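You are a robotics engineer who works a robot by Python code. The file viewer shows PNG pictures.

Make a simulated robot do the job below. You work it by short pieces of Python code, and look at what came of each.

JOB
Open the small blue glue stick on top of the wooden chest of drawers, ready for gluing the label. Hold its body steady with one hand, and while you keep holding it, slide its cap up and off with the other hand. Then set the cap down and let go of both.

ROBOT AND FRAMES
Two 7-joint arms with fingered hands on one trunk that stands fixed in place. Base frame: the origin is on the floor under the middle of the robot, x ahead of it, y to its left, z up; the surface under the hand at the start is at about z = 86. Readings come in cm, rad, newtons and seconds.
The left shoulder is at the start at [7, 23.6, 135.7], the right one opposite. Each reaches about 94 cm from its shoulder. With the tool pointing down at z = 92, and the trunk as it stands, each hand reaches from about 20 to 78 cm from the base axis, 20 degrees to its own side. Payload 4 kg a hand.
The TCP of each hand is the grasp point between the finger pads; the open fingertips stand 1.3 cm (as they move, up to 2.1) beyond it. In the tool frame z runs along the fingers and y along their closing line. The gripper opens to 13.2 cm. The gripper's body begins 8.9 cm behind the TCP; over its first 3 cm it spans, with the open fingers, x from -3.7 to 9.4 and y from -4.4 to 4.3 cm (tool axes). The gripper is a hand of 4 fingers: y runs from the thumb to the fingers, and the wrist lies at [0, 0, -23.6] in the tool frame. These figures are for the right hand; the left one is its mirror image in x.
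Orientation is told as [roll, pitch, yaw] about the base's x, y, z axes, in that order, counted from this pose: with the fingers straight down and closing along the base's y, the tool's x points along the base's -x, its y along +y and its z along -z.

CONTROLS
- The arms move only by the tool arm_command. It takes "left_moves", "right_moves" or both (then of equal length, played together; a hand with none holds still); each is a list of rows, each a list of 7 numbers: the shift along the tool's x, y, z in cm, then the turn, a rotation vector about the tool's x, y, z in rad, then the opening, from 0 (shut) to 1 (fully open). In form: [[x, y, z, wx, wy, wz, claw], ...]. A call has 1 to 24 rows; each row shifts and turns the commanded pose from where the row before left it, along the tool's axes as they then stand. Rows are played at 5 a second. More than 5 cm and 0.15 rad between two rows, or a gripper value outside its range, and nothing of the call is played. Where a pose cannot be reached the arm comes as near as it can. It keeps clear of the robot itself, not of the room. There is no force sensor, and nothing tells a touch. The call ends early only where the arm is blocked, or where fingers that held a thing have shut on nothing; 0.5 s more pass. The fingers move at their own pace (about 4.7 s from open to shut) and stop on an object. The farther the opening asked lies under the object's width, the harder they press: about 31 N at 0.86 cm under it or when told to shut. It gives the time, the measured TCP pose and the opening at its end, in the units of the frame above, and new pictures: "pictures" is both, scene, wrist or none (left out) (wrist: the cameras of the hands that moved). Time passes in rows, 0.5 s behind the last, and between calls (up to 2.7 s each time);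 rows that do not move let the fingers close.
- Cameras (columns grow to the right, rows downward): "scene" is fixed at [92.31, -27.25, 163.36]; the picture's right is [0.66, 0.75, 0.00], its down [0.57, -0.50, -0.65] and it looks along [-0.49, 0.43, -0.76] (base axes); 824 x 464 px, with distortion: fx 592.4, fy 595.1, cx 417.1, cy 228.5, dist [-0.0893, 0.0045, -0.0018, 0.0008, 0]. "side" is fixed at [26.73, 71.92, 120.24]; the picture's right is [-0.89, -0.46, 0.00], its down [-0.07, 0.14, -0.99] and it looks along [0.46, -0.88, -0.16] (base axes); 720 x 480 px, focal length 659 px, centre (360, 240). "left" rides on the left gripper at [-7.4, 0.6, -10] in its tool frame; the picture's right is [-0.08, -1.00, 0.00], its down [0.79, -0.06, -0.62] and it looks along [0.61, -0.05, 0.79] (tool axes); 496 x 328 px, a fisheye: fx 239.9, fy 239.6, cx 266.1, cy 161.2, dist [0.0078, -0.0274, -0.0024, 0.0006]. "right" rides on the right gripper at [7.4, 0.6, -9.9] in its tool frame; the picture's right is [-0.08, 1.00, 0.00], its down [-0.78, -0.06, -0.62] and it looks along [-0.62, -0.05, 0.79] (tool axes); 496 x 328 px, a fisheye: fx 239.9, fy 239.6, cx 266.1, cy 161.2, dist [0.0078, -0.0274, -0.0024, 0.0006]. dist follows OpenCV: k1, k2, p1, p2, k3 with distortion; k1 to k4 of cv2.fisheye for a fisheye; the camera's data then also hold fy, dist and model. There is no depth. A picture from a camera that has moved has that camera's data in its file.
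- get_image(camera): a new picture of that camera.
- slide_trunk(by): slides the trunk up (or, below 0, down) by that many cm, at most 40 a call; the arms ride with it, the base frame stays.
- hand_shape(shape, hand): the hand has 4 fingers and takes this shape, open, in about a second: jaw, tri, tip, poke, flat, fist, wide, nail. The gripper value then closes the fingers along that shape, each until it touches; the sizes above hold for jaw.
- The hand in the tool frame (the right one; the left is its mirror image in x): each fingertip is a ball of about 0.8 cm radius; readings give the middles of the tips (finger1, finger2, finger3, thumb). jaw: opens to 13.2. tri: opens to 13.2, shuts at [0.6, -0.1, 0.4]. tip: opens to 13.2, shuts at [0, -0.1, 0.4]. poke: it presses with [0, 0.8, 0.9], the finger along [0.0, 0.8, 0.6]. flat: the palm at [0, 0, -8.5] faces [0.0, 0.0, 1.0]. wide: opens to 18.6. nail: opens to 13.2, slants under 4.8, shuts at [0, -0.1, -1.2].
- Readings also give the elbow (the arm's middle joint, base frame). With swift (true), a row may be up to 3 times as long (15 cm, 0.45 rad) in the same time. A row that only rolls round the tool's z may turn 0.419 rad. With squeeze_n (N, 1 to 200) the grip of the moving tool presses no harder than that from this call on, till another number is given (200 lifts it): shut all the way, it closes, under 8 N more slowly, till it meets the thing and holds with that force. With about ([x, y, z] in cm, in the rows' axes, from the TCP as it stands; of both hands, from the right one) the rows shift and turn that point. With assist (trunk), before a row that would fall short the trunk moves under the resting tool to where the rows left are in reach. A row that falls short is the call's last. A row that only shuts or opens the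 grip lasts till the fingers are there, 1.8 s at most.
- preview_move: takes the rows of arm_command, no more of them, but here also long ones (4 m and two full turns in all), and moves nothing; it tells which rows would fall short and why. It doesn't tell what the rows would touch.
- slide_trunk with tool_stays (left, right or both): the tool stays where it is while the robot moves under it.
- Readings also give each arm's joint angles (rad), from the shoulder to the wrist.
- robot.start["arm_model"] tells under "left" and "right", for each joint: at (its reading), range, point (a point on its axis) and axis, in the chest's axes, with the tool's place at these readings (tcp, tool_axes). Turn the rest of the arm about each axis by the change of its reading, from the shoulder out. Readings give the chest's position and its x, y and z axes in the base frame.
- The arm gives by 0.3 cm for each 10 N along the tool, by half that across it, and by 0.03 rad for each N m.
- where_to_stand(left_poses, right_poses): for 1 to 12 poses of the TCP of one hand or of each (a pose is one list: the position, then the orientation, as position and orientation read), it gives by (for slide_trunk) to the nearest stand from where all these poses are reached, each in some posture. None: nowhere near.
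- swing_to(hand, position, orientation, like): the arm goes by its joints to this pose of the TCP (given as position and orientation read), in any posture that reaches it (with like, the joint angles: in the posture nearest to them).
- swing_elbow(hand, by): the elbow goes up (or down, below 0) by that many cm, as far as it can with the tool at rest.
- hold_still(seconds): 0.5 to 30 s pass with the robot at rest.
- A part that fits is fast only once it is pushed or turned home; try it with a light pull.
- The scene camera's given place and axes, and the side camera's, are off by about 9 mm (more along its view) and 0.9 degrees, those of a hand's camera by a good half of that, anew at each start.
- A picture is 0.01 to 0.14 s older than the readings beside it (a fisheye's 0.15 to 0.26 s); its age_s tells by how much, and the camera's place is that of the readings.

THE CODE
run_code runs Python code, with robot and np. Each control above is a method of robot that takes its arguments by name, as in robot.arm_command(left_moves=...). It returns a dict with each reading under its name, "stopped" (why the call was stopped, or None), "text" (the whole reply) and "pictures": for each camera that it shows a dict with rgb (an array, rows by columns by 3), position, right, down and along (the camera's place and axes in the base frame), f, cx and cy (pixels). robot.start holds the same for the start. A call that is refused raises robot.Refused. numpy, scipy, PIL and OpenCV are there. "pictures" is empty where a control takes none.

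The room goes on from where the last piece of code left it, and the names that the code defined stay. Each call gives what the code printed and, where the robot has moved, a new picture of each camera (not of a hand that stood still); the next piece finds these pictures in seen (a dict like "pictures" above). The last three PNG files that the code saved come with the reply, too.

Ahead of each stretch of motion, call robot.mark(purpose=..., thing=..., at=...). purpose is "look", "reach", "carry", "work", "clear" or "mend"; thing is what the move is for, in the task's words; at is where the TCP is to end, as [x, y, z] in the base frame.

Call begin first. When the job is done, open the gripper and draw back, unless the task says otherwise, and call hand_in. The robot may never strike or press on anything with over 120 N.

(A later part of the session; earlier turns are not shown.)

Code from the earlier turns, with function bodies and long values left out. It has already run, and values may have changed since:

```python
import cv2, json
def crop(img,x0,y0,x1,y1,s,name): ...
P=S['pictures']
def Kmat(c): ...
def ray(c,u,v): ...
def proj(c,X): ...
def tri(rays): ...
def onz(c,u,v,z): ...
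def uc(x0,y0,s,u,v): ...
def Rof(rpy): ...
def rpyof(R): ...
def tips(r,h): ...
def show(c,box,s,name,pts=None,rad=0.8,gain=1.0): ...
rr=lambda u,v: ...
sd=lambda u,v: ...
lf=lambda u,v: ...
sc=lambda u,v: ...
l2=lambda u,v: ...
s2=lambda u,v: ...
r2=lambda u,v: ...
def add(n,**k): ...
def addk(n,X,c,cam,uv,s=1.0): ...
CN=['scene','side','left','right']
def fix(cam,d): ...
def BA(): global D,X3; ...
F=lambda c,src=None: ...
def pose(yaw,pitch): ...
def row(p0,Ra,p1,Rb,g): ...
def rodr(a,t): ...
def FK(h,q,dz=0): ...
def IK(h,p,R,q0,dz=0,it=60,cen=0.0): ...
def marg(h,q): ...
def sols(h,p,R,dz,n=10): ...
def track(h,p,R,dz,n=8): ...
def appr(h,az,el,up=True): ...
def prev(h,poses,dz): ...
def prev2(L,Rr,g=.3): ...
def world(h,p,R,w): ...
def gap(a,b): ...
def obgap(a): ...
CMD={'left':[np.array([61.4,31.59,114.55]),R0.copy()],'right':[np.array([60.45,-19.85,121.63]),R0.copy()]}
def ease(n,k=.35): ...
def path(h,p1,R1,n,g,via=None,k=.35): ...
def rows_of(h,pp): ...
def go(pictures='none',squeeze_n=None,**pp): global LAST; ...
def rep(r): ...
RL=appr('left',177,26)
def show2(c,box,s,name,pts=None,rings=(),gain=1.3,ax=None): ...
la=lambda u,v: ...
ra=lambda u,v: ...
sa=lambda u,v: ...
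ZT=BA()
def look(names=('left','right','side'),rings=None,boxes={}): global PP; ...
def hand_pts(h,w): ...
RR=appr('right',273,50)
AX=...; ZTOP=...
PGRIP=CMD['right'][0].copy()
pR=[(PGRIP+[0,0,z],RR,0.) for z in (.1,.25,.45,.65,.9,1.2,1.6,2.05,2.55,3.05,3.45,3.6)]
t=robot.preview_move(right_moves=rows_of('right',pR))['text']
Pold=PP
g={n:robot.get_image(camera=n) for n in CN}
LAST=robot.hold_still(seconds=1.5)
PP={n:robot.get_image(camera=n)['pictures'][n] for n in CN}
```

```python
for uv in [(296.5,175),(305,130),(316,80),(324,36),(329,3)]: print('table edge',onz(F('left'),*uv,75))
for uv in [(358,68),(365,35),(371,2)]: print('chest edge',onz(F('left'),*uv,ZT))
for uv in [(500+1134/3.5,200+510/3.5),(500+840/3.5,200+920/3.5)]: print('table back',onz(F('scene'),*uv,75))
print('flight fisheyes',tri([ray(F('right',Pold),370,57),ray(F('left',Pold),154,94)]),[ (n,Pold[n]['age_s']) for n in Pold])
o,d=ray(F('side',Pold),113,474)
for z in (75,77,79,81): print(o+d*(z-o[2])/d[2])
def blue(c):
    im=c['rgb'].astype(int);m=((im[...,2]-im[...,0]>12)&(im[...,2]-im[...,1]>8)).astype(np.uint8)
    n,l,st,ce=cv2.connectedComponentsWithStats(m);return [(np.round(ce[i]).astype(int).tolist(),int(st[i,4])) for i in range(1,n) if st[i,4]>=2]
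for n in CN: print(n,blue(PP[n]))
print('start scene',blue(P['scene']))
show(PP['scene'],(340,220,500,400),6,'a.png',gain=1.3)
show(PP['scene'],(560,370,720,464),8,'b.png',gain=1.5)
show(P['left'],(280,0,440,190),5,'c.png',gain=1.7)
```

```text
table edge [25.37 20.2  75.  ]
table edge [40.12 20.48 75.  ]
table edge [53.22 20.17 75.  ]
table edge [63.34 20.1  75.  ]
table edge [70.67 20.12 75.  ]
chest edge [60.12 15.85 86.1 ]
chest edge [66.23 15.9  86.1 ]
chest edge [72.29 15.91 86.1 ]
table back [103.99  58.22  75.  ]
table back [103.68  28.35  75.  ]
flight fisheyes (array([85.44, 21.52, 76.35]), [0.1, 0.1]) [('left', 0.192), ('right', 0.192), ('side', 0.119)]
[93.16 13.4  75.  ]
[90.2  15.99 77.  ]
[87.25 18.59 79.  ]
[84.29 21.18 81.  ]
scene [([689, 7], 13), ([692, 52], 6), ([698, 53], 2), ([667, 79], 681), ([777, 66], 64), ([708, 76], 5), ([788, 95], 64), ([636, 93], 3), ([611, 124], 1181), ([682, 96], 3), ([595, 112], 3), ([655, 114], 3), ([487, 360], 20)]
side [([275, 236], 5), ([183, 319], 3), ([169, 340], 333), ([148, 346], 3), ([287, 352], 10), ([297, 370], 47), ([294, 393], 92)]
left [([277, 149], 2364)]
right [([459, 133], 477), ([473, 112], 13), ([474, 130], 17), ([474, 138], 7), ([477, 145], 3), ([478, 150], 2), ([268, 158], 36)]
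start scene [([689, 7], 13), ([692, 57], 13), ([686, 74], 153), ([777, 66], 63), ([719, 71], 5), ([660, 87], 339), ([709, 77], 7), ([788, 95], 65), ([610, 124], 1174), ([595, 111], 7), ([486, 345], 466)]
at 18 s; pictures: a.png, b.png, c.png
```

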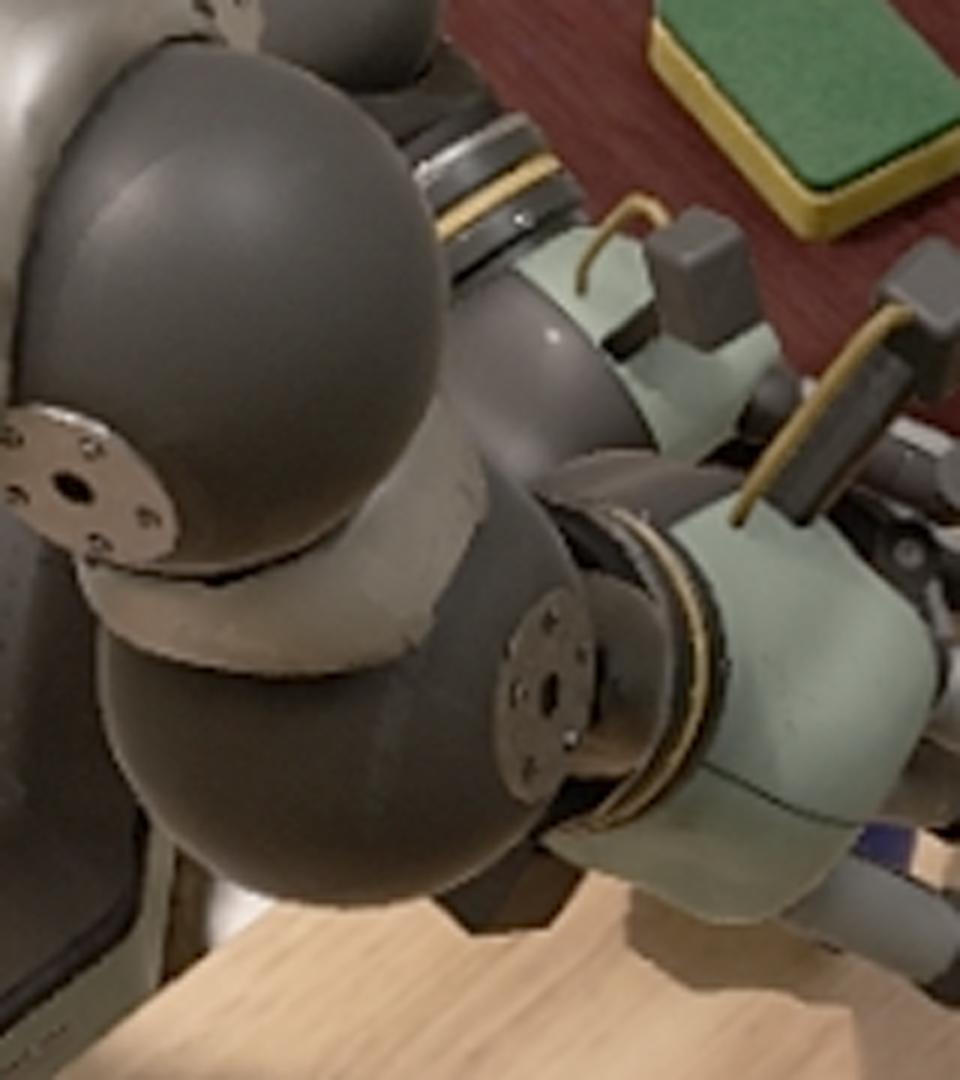

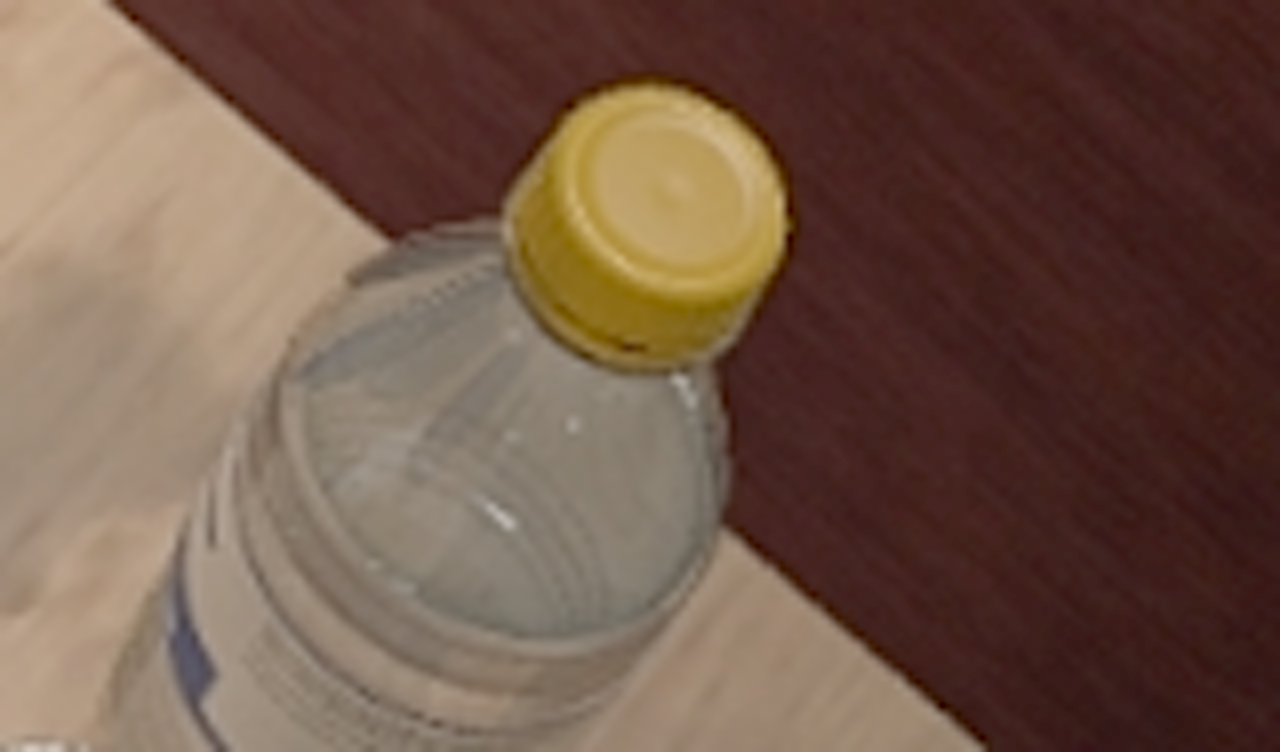

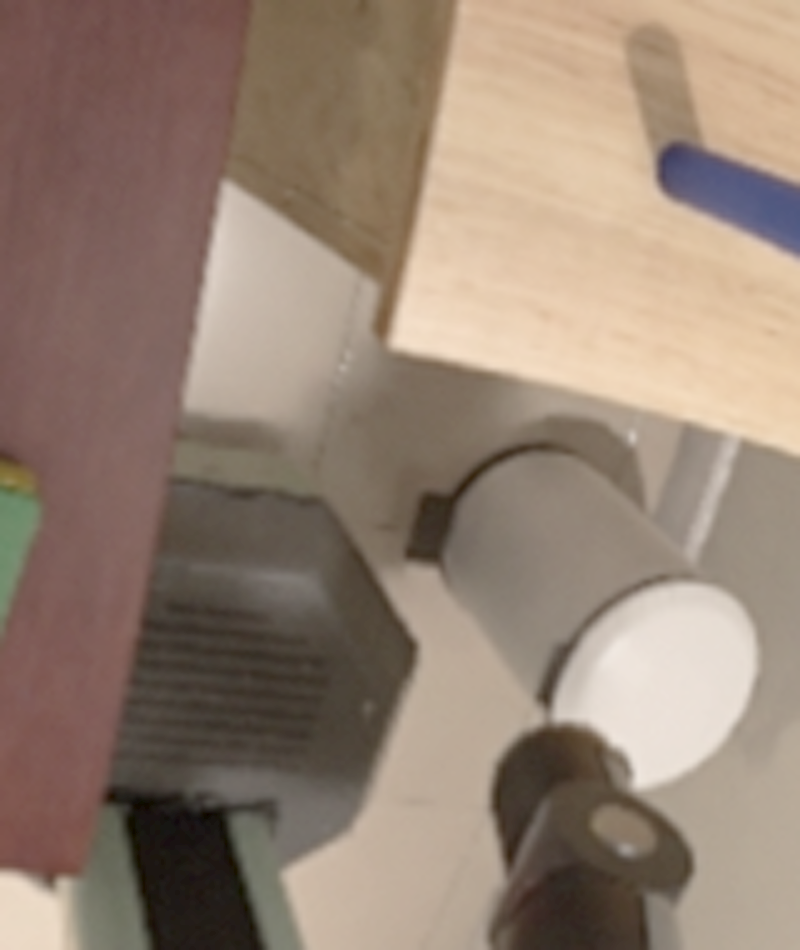

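```python
pr=CMD['right'][0];pl=CMD['left'][0]
endR=pr-11*RR[:,2]+[-3,0,0]
pR=path('right',endR,None,10,5/13.2,via=[pr-6*RR[:,2]])
pR=[(p,R,0. if i<4 else 5/13.2) for i,(p,R,g) in enumerate(pR)]
pL=[(pl,RL,w/13.2) for w in (1.9,2.3,2.7,3.1,3.6,4.1,4.5,4.5,4.5,4.5)]
print([float(gap(world('left',a[0],a[1],max(2.4,a[2]*13.2)),world('right',b[0],b[1],b[2]*13.2))[0]) for a,b in zip(pL,pR)])
t=robot.preview_move(left_moves=rows_of('left',pL),right_moves=rows_of('right',pR))['text'];print(t)
if 'every row' in t:
    robot.mark(purpose='mend',thing='body of the glue stick, let go to search for the fallen cap',at=[round(float(v),1) for v in pl])
    r=go(left=pL,right=pR)
    look(names=('left','side'),rings=(ZT,92.6))
```

```text
[2.0, 2.3, 2.7, 3.1, 2.7, 3.4, 4.3, 5.3, 6.0, 6.2]
every row is in reach
left fingertips at the last pose, as now bent (base frame): [[70.7, 13.8, 92.0], [69.4, 7.5, 89.9], [68.7, 13.8, 87.9], [69.0, 4.0, 90.0]]
right fingertips at the last pose, as now bent (base frame): [[75.9, 0.4, 107.5], [67.2, -1.2, 105.4], [76.1, -3.1, 104.6], [65.8, -1.4, 105.5]]
t 21.5 stopped None chest [0.62, -0.0, 135.59]
left [68.84, 6.04, 90.15] err [-0.25  0.01  0.22] deg [ 0.05 -0.    0.24] w 4.5 [-0.05, 2.94, 0.46] [0.04, -3.23, 0.26] [1.468, 0.168, -2.457, 1.503, -0.131, -1.1, -2.169]
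right [66.61, -1.53, 105.78] err [-0.02  0.    0.12] deg [-0.06  0.09  0.07] w 5.08 [0.0, 3.3, 0.51] [-0.05, -3.45, 0.38] [1.412, 0.349, -1.363, 0.956, -1.239, 0.384, 2.15]
at 21 s; pictures: scene, right, left, side, a.png, b.png
```

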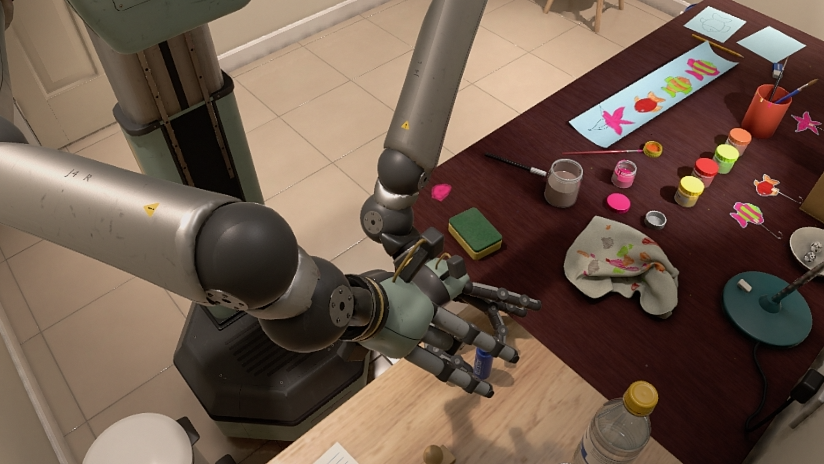

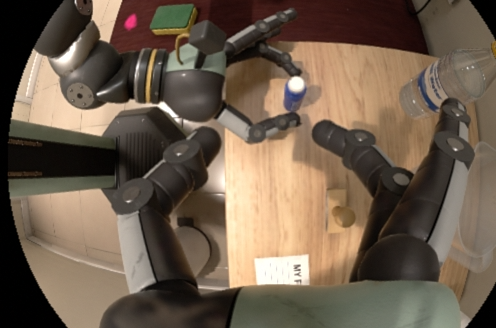

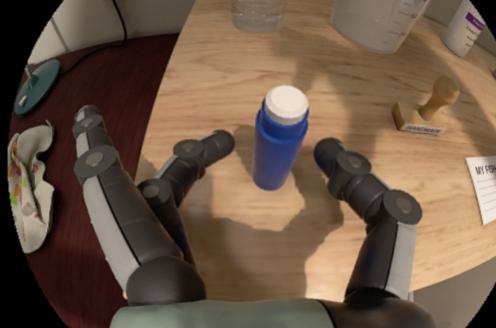

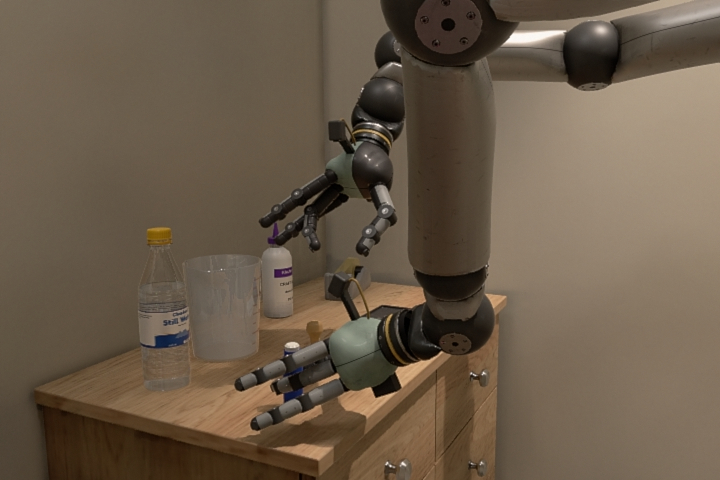

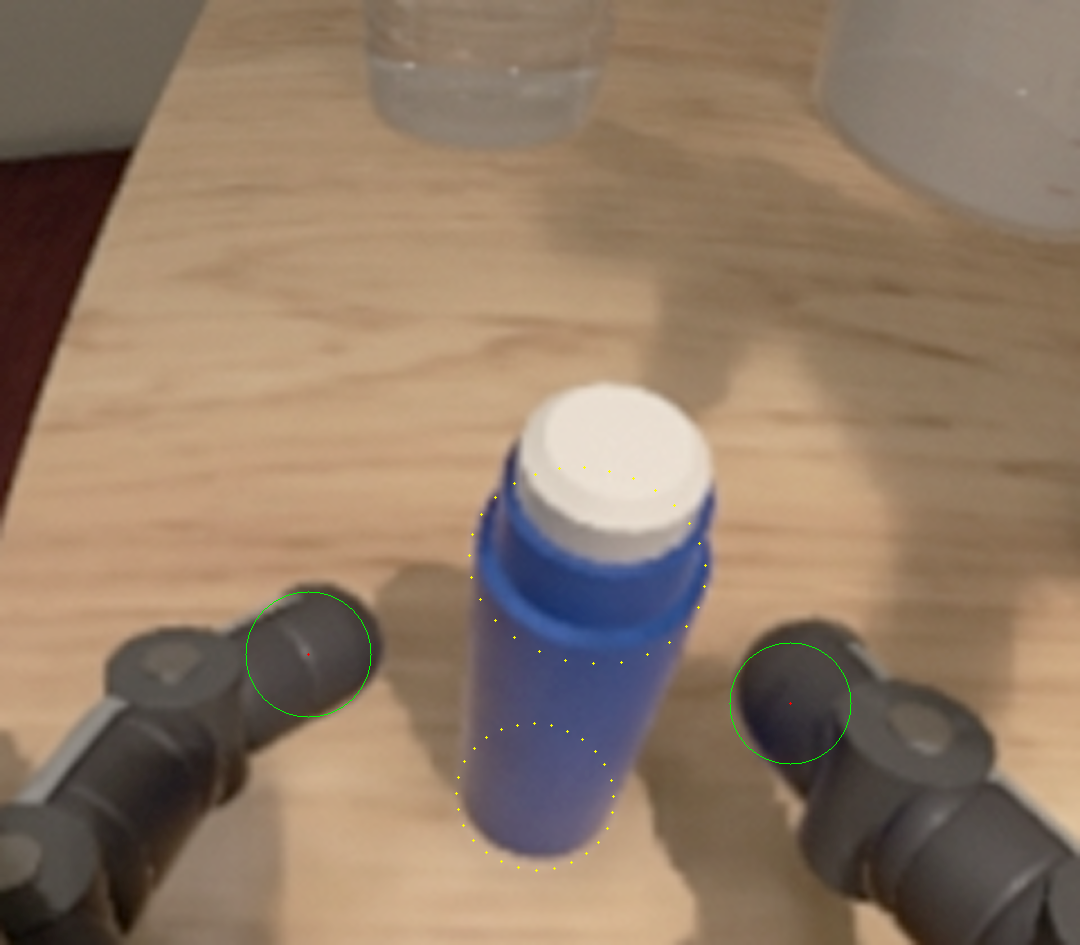

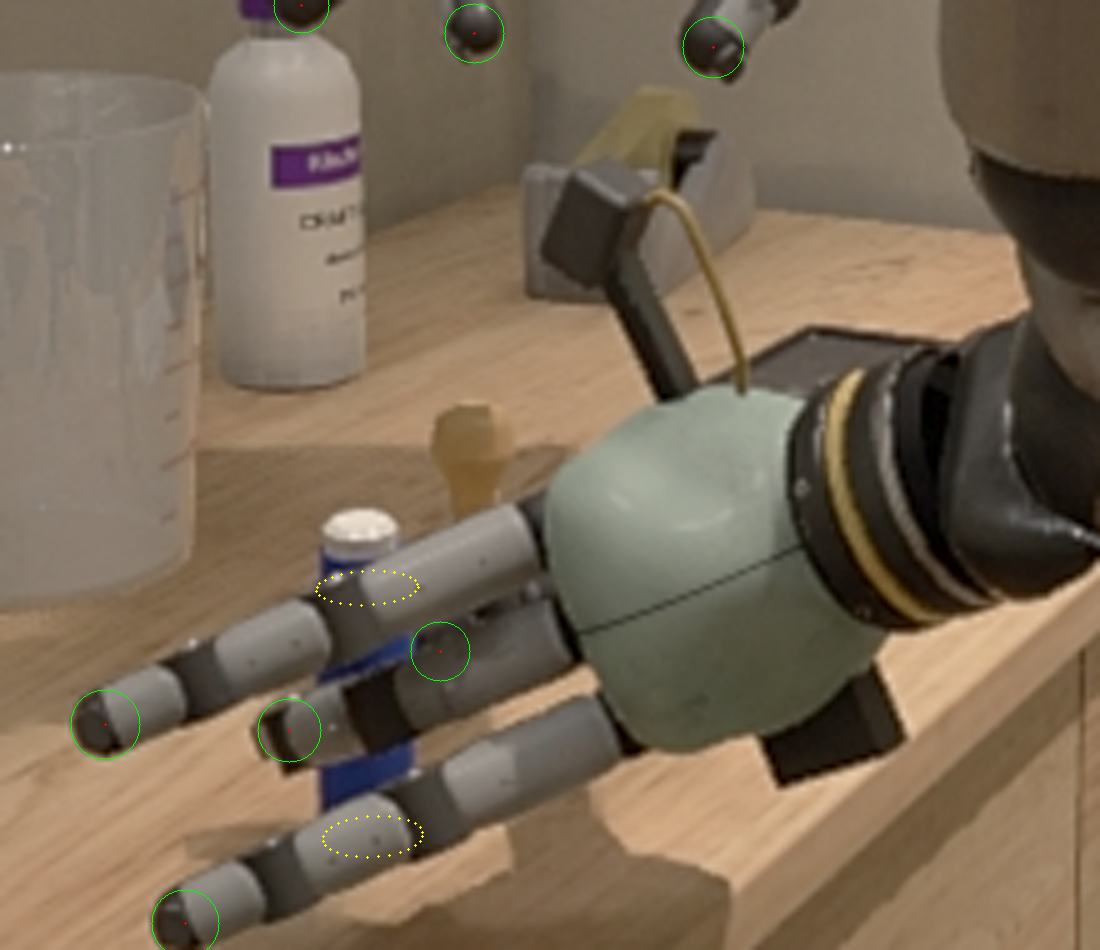

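```python
pl=CMD['left'][0]
RL2=appr('left',185,30)
endL=np.array([56,16.4,85.])
pL=path('left',endL,RL2,12,7/13.2,via=[pl-12*RL[:,2],[55,14,94]])
stick=np.array([[*AX,z,1.25] for z in np.linspace(87,93.3,8)])
for a in pL:
    w=world('left',a[0],a[1],7);print(a[0],gap(w,stick)[0],obgap(w)['top'],round((w[:,2]-w[:,3]).min(),1),gap(w,world('right',*CMD['right'],5))[0])
t=robot.preview_move(left_moves=rows_of('left',pL))['text'];print(t)
if 'every row' in t:
    robot.mark(purpose='mend',thing='fallen cap, look down the gap',at=list(endL))
    r=go(left=pL)
    PP={n:robot.get_image(camera=n)['pictures'][n] for n in CN}
    show(PP['left'],(196,80,336,260),6,'a.png',gain=1.7);print(blue(PP['left']))
```

```text
[68.43  6.08 90.25] 1.9 1.5 87.6 6.2
[66.65  6.29 91.06] 2.3 2.4 88.4 6.4
[64.24  6.85 92.04] 3.5 3.4 89.4 7.6
[61.79  7.83 92.79] 5.2 4.5 90.2 9.5
[59.73  9.09 93.06] 6.9 5.6 90.4 11.1
[58.13 10.53 92.81] 8.4 5.7 90.2 12.5
[56.98 12.03 92.03] 9.6 5.2 89.4 14.2
[56.23 13.5  90.71] 10.6 4.4 88.1 16.2
[55.88 14.8  88.91] 11.3 3.2 86.4 18.2
[55.84 15.73 87.01] 11.6 2.4 84.5 19.6
[55.94 16.24 85.55] 11.8 2.2 83.0 20.3
[56.  16.4 85. ] 11.9 2.1 82.5 20.5
left hand would fall short: row 10, 11 (row 10: joint 3 at its end (1 is at the shoulder); short by 0.3 cm and 0.0 rad; another posture of the arm reaches the last pose; with assist the robot looks for a place from which the rows are in reach)
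left fingertips at the last pose, as now bent (base frame): [[55.0, 26.4, 87.8], [56.0, 19.3, 84.9], [52.7, 26.2, 83.8], [56.4, 13.1, 85.0]]
at 21 s; pictures: scene, side
```

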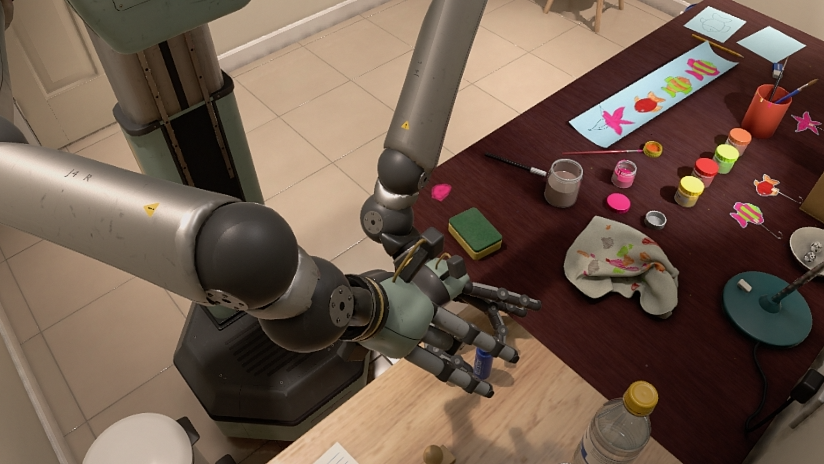

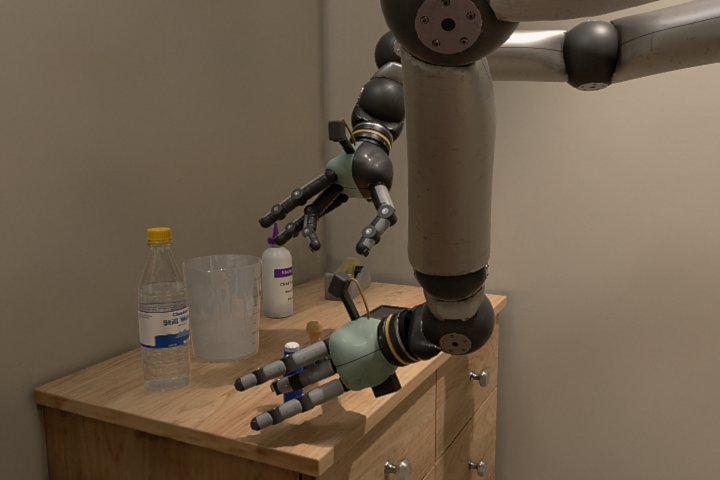

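```python
RL2=appr('left',188,42)
endL=np.array([55,16.4,84.])
pL=path('left',endL,RL2,12,7/13.2,via=[pl-12*RL[:,2],[54,14,94]])
m=np.min([[gap(w,stick)[0],obgap(w)['top']] for w in (world('left',a[0],a[1],7) for a in pL)],0);print(m)
t=robot.preview_move(left_moves=rows_of('left',pL))['text'];print(t)
if 'every row' in t and m.min()>1.2:
    robot.mark(purpose='mend',thing='fallen cap, look down the gap',at=[float(v) for v in endL])
    r=go(left=pL)
    PP={n:robot.get_image(camera=n)['pictures'][n] for n in CN}
    show(PP['left'],(196,30,356,230),5,'a.png',gain=1.7);print(blue(PP['left']),PP['left']['position'])
```

```text
[1.9 1.5]
every row is in reach
left fingertips at the last pose, as now bent (base frame): [[54.0, 26.5, 86.7], [54.8, 19.3, 83.8], [51.0, 26.0, 83.3], [55.5, 13.1, 84.0]]
t 24.3 stopped None chest [0.51, 0.09, 135.52]
left [54.75, 16.54, 84.22] err [-0.25  0.14  0.22] deg [0.1  0.12 0.21] w 6.86 [-0.02, 4.27, 0.55] [0.0, -4.41, 0.32] [1.307, 0.529, -2.255, 1.848, -0.386, -1.225, -2.112]
right [66.66, -1.56, 105.78] err [ 0.03 -0.03  0.12] deg [-0.06 -0.    0.  ] w 5.08 [0.0, 3.3, 0.51] [-0.05, -3.45, 0.38] [1.414, 0.349, -1.361, 0.956, -1.241, 0.384, 2.15]
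[([436, 9], 661), ([260, 190], 41)] [52.1  16.63 96.48]
at 24 s; pictures: scene, left, side, a.png
```

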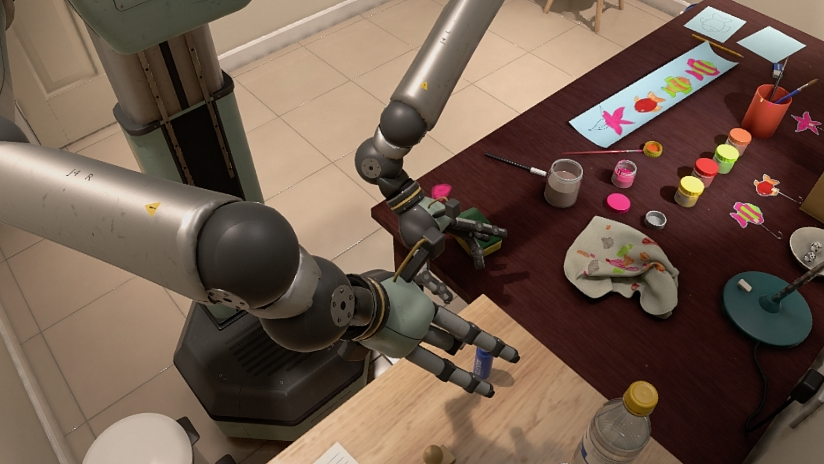

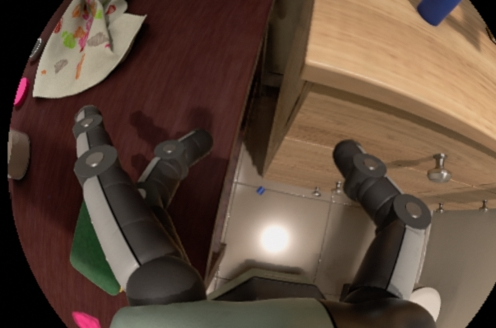

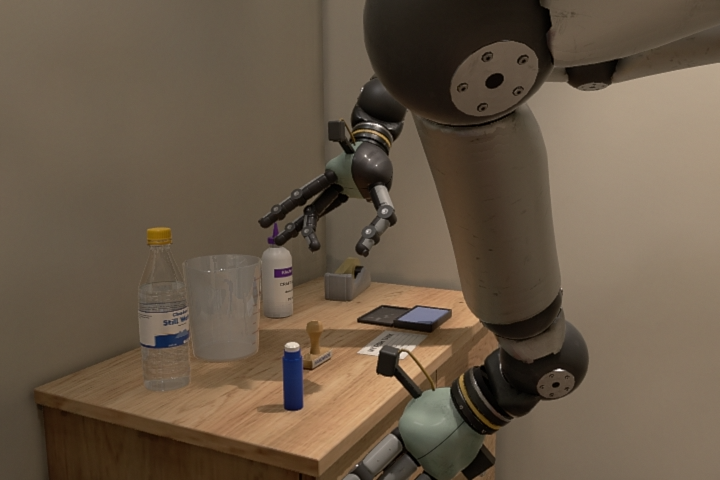

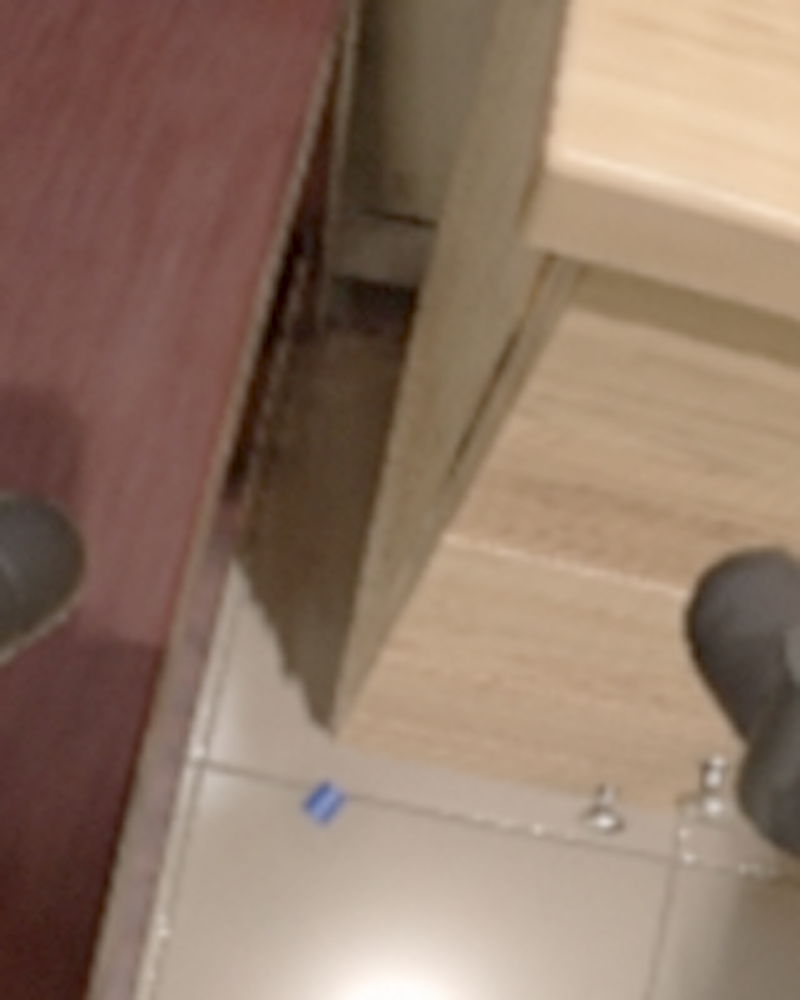

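```python
cl=F('left',PP);la=lambda u,v:uc(196,30,5,u,v)
CAP=onz(cl,*la(323,803),1.25);print('cap',CAP,'chest foot',onz(cl,*la(333,740),0),onz(cl,*la(660,808),0))
print('axis',onz(cl,*la(333,789),1.25)-onz(cl,*la(313,817),1.25))
for uv in [(211,288),(256,268),(308,277),(330,302)]: print('base z0/z10/z20',onz(cl,*uv,0),onz(cl,*uv,10),onz(cl,*uv,20))
print('knob',tri([ray(cl,439,175),ray(F('side'),*sd(1080,728)),ray(F('right'),*rr(917,42))]))
print('knobR',tri([ray(F('side'),*sd(1305,468)),ray(F('right'),*rr(360,95))]))
show(PP['left'],(180,130,496,328),4,'a.png',gain=1.5)
show(PP['right'],(0,60,260,328),4,'b.png',gain=1.6)
show(P['scene'],(0,0,480,464),2.5,'c.png',gain=1.4)
for h in ('left','right'):
  for az,el in ((180,60),(200,60),(225,55),(225,70),(200,85)):
    R=appr(h,az,el)
    print(h,az,el,robot.where_to_stand(**{h+'_poses':[[*map(float,CAP+[0,0,.3]),*map(float,rpyof(R))]]})['text'])
```

```text
cap [56.94 14.54  1.25] chest foot [62.21 14.75  0.  ] [ 62.06 -13.37   0.  ]
axis [ 2.53 -1.11  0.  ]
base z0/z10/z20 [11.89 26.32  0.  ] [15.99 25.36 10.  ] [20.09 24.41 20.  ]
base z0/z10/z20 [25.03  9.77  0.  ] [27.78 10.51 10.  ] [30.53 11.26 20.  ]
base z0/z10/z20 [ 24.54 -12.51   0.  ] [27.34 -9.47 10.  ] [30.14 -6.43 20.  ]
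base z0/z10/z20 [ 13.6  -25.43   0.  ] [ 17.52 -21.06  10.  ] [ 21.45 -16.69  20.  ]
knob (array([58.4 , -4.31, 75.2 ]), [0.14, 0.17, 0.08])
knobR (array([ 58.24, -42.13,  75.32]), [0.17, 0.17])
left 180 60 by: -80.0
left 200 60 by: -80.0
left 225 55 by: -80.0
left 225 70 by: -80.0
left 200 85 by: -80.0
right 180 60 by: None
right 200 60 by: -80.0
right 225 55 by: -80.0
right 225 70 by: -80.0
right 200 85 by: None
at 24 s; pictures: scene, side, a.png, b.png, c.png
```

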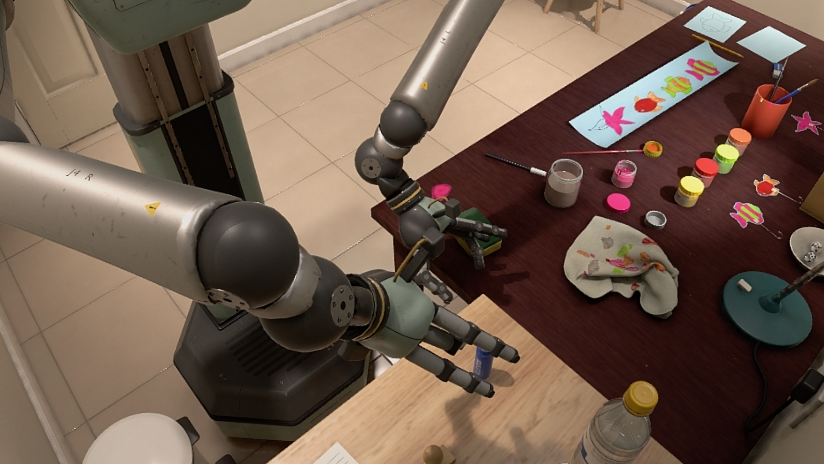

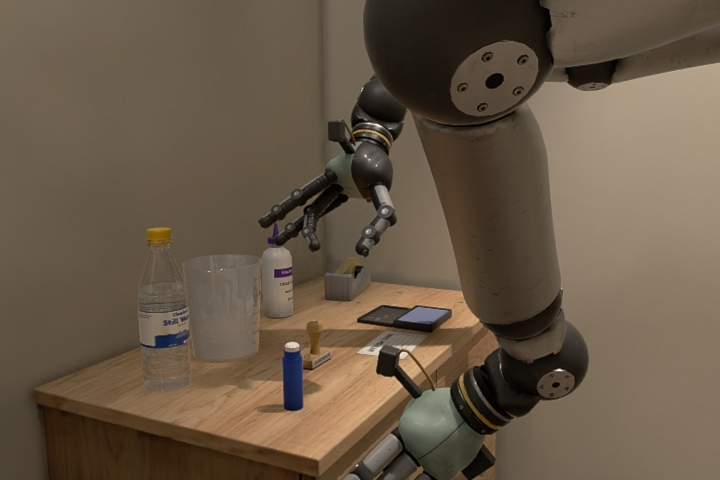

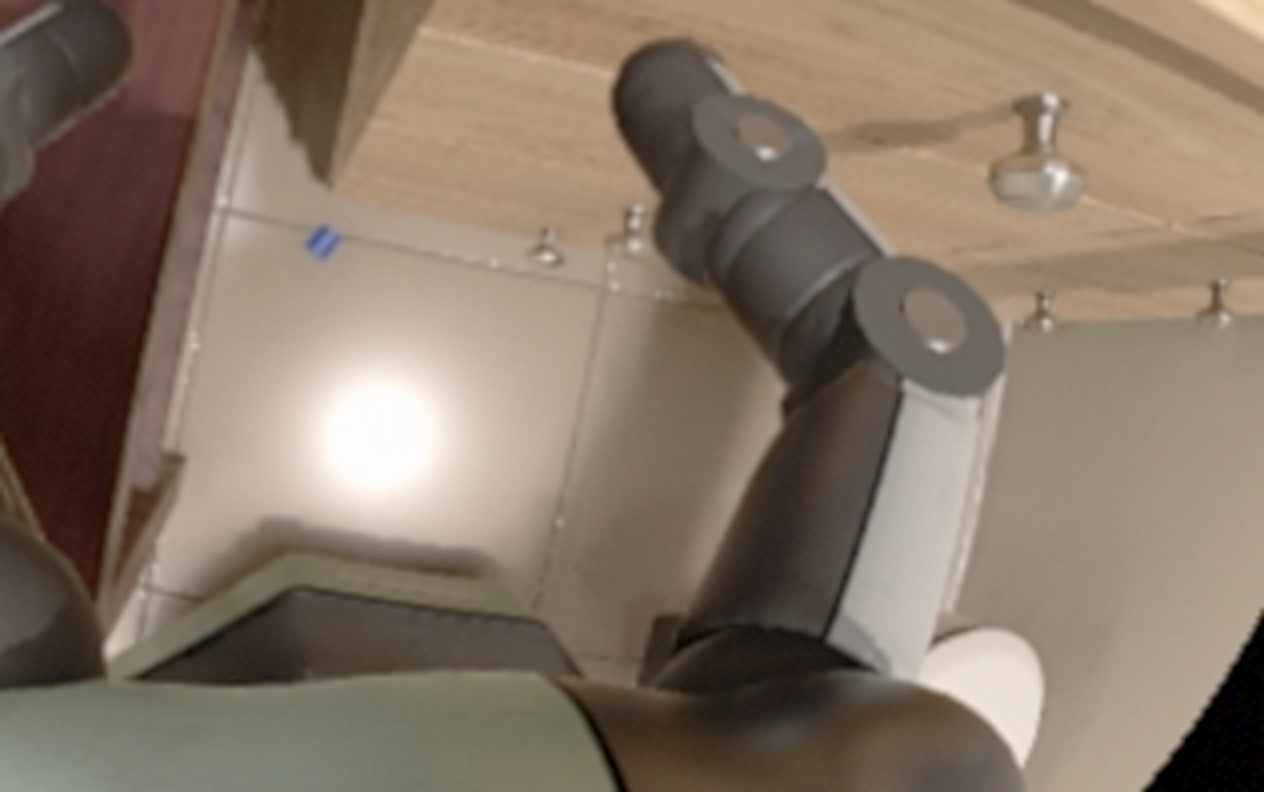

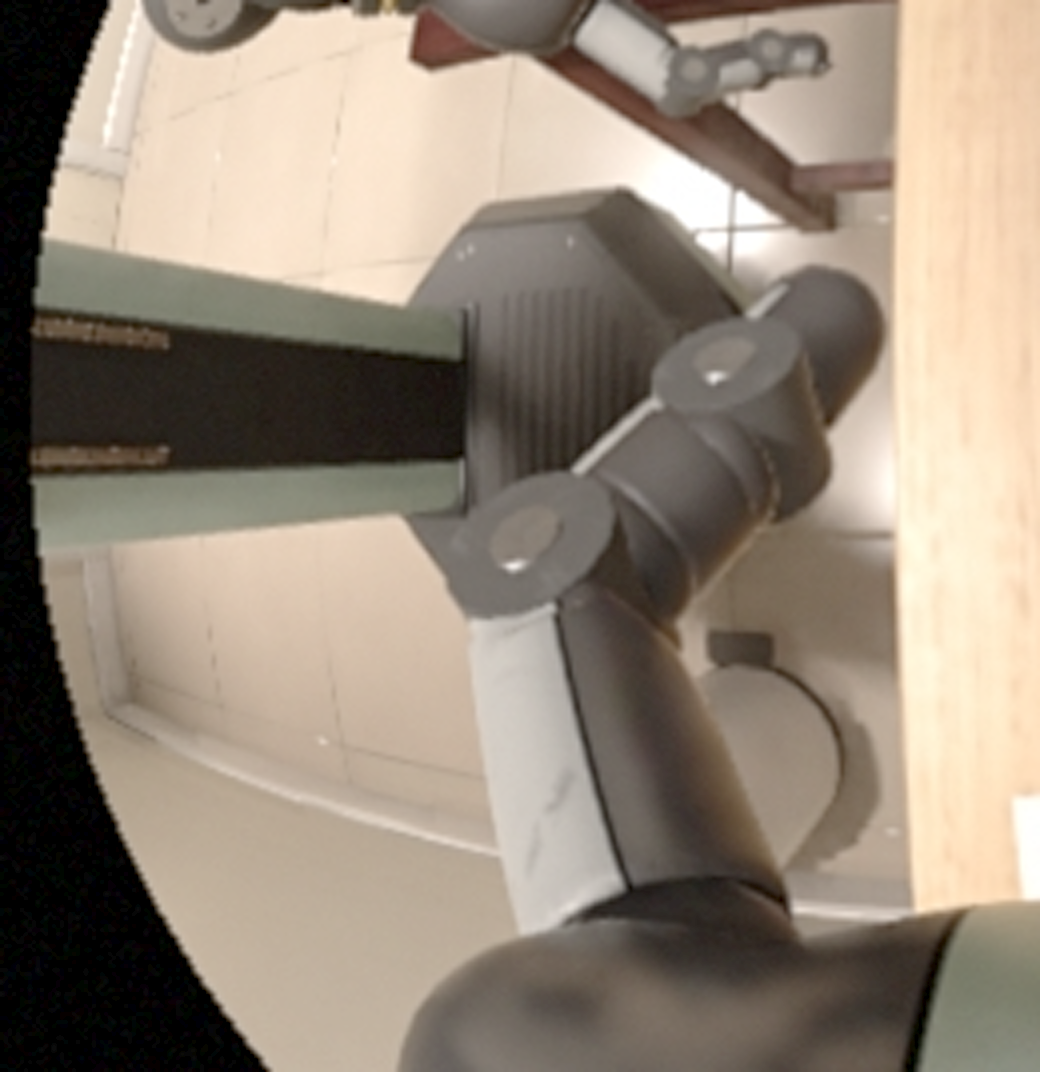

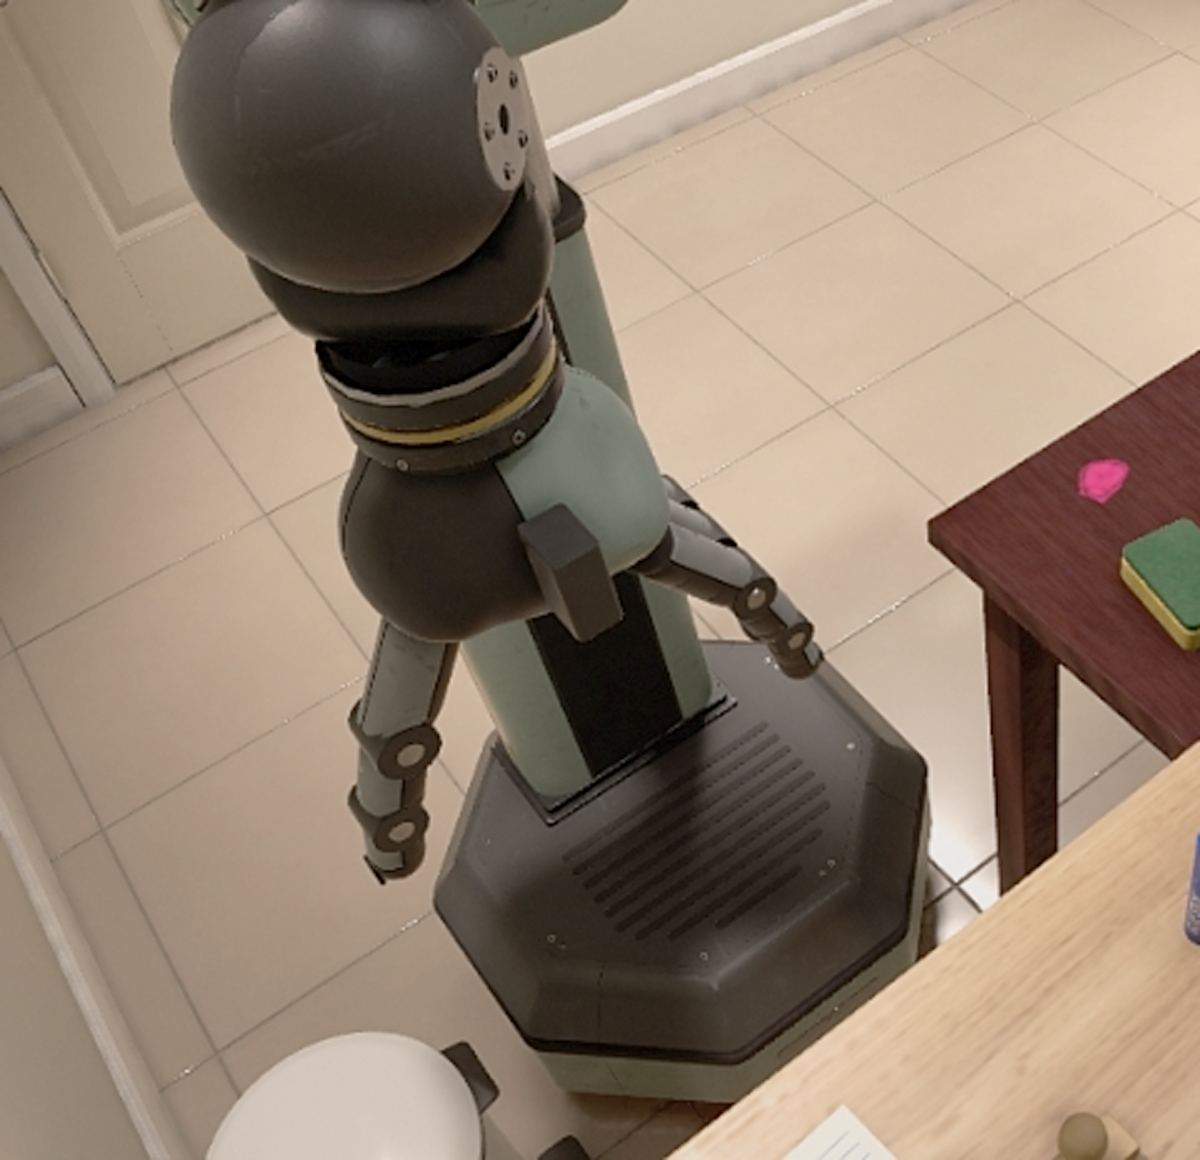

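```python
cs=F('scene');cr=F('right',PP);cl0=F('left')
sc2=lambda u,v:uc(0,0,2.5,u,v); rb=lambda u,v:uc(0,60,4,u,v); l3=lambda u,v:uc(280,0,5,u,v); l4=lambda u,v:uc(180,130,4,u,v)
print('pedal',tri([ray(cs,*sc2(475,1072)),ray(cr,*rb(740,645)),ray(cl0,*l3(425,528))]))
print('lid centre',tri([ray(cs,*sc2(340,1165)),ray(cl0,*l3(661,682))]))
for z in (35,40,45,50):
    print(z,'scene',[onz(cs,*sc2(*uv),z)[:2] for uv in ((370,1032),(476,1130),(210,1155))],'left',[onz(cl0,*l3(*uv),z)[:2] for uv in ((690,580),(757,650),(560,715),(640,785))])
print('bin foot',[onz(cr,*rb(*uv),0)[:2] for uv in ((750,665),(842,760),(790,860))])
print('leg foot',onz(cr,*rb(833,230),0),onz(cr,*rb(805,230),0),onz(cr,*rb(835,195),0),onz(cl,*l4(183,457),0))
for z in (12,16,20): print('stretcher',z,onz(cr,*rb(860,190),z),onz(cr,*rb(860,165),z),onz(cl,*l4(200,270),z))
print('base corners',[onz(cs,*sc2(*uv),20) for uv in ((927,770),(908,930),(742,1062),(530,1042),(435,905))])
print('stool',onz(cs,546,12,0),onz(cl0,65,188,0),onz(cl0,52,172,0))
print('right wall',onz(cr,*rb(850,875),0),onz(cr,*rb(130,700),0),'back wall',onz(cs,*sc2(560,190),0))
show(P['left'],(0,140,496,328),2.8,'a.png',gain=1.2)
for h in ('left','right'): print(h,LAST[h+'_elbow'],FK(h,LAST[h+'_joint angles'])[2])
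```

```text
pedal (array([ 18.  , -29.1 ,  12.27]), [10.37, 4.82, 5.7])
lid centre (array([ 20.24, -45.34,  35.48]), [0.48, 0.48])
35 scene [array([  9.69, -37.6 ]), array([ 24.54, -34.48]), array([ 10.9 , -54.36])] left [array([ 32.19, -43.88]), array([ 26.05, -56.62]), array([ 15.18, -34.78]), array([  7.71, -49.01])]
40 scene [array([ 12.93, -37.22]), array([ 27.2 , -34.22]), array([ 14.09, -53.32])] left [array([ 34.23, -39.64]), array([ 28.43, -51.68]), array([ 18.16, -31.05]), array([ 11.11, -44.49])]
45 scene [array([ 16.18, -36.84]), array([ 29.86, -33.96]), array([ 17.29, -52.29])] left [array([ 36.28, -35.41]), array([ 30.82, -46.74]), array([ 21.15, -27.32]), array([ 14.5 , -39.97])]
50 scene [array([ 19.42, -36.46]), array([ 32.53, -33.7 ]), array([ 20.48, -51.26])] left [array([ 38.32, -31.17]), array([ 33.2, -41.8]), array([ 24.13, -23.58]), array([ 17.9 , -35.45])]
bin foot [array([ 19.33, -33.36]), array([ 31.5 , -46.03]), array([ 22.71, -61.85])]
leg foot [31.97 23.86  0.  ] [28.1  24.08  0.  ] [32.13 28.58  0.  ] [32.52 23.89  0.  ]
stretcher 12 [38.74 25.81 12.  ] [38.66 28.89 12.  ] [51.68 24.92 12.  ]
stretcher 16 [39.8  24.73 16.  ] [39.73 27.69 16.  ] [51.68 24.56 16.  ]
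stretcher 20 [40.87 23.64 20.  ] [40.8  26.49 20.  ] [51.68 24.19 20.  ]
base corners [array([13.43, 25.19, 20.  ]), array([27.84, 10.82, 20.  ]), array([ 28.16, -11.03,  20.  ]), array([ 11.98, -26.38,  20.  ]), array([ -8.92, -26.42,  20.  ])]
stool [-81.35 223.13   0.  ] [-81.33 225.67   0.  ] [-60.86 235.19   0.  ]
right wall [ 31.3  -63.41   0.  ] [-150.33  -62.32    0.  ] back wall [-147.32   62.72    0.  ]
left [36.67, 39.25, 125.65] [[  6.91  16.2  135.58]
 [  6.92  23.53 135.59]
 [ 15.61  28.78 133.24]
 [ 36.54  38.95 125.53]
 [ 38.58  17.99 106.78]
 [ 36.9   13.92 100.27]
 [ 40.95  14.52  96.6 ]]
right [40.55, -32.34, 131.02] [[  6.91 -16.25 135.59]
 [  6.9  -23.58 135.59]
 [ 16.58 -27.14 134.06]
 [ 40.28 -32.57 130.98]
 [ 65.31 -19.61 131.47]
 [ 66.82 -16.76 124.31]
 [ 66.66 -13.23 120.09]]
at 24 s; pictures: a.png
```

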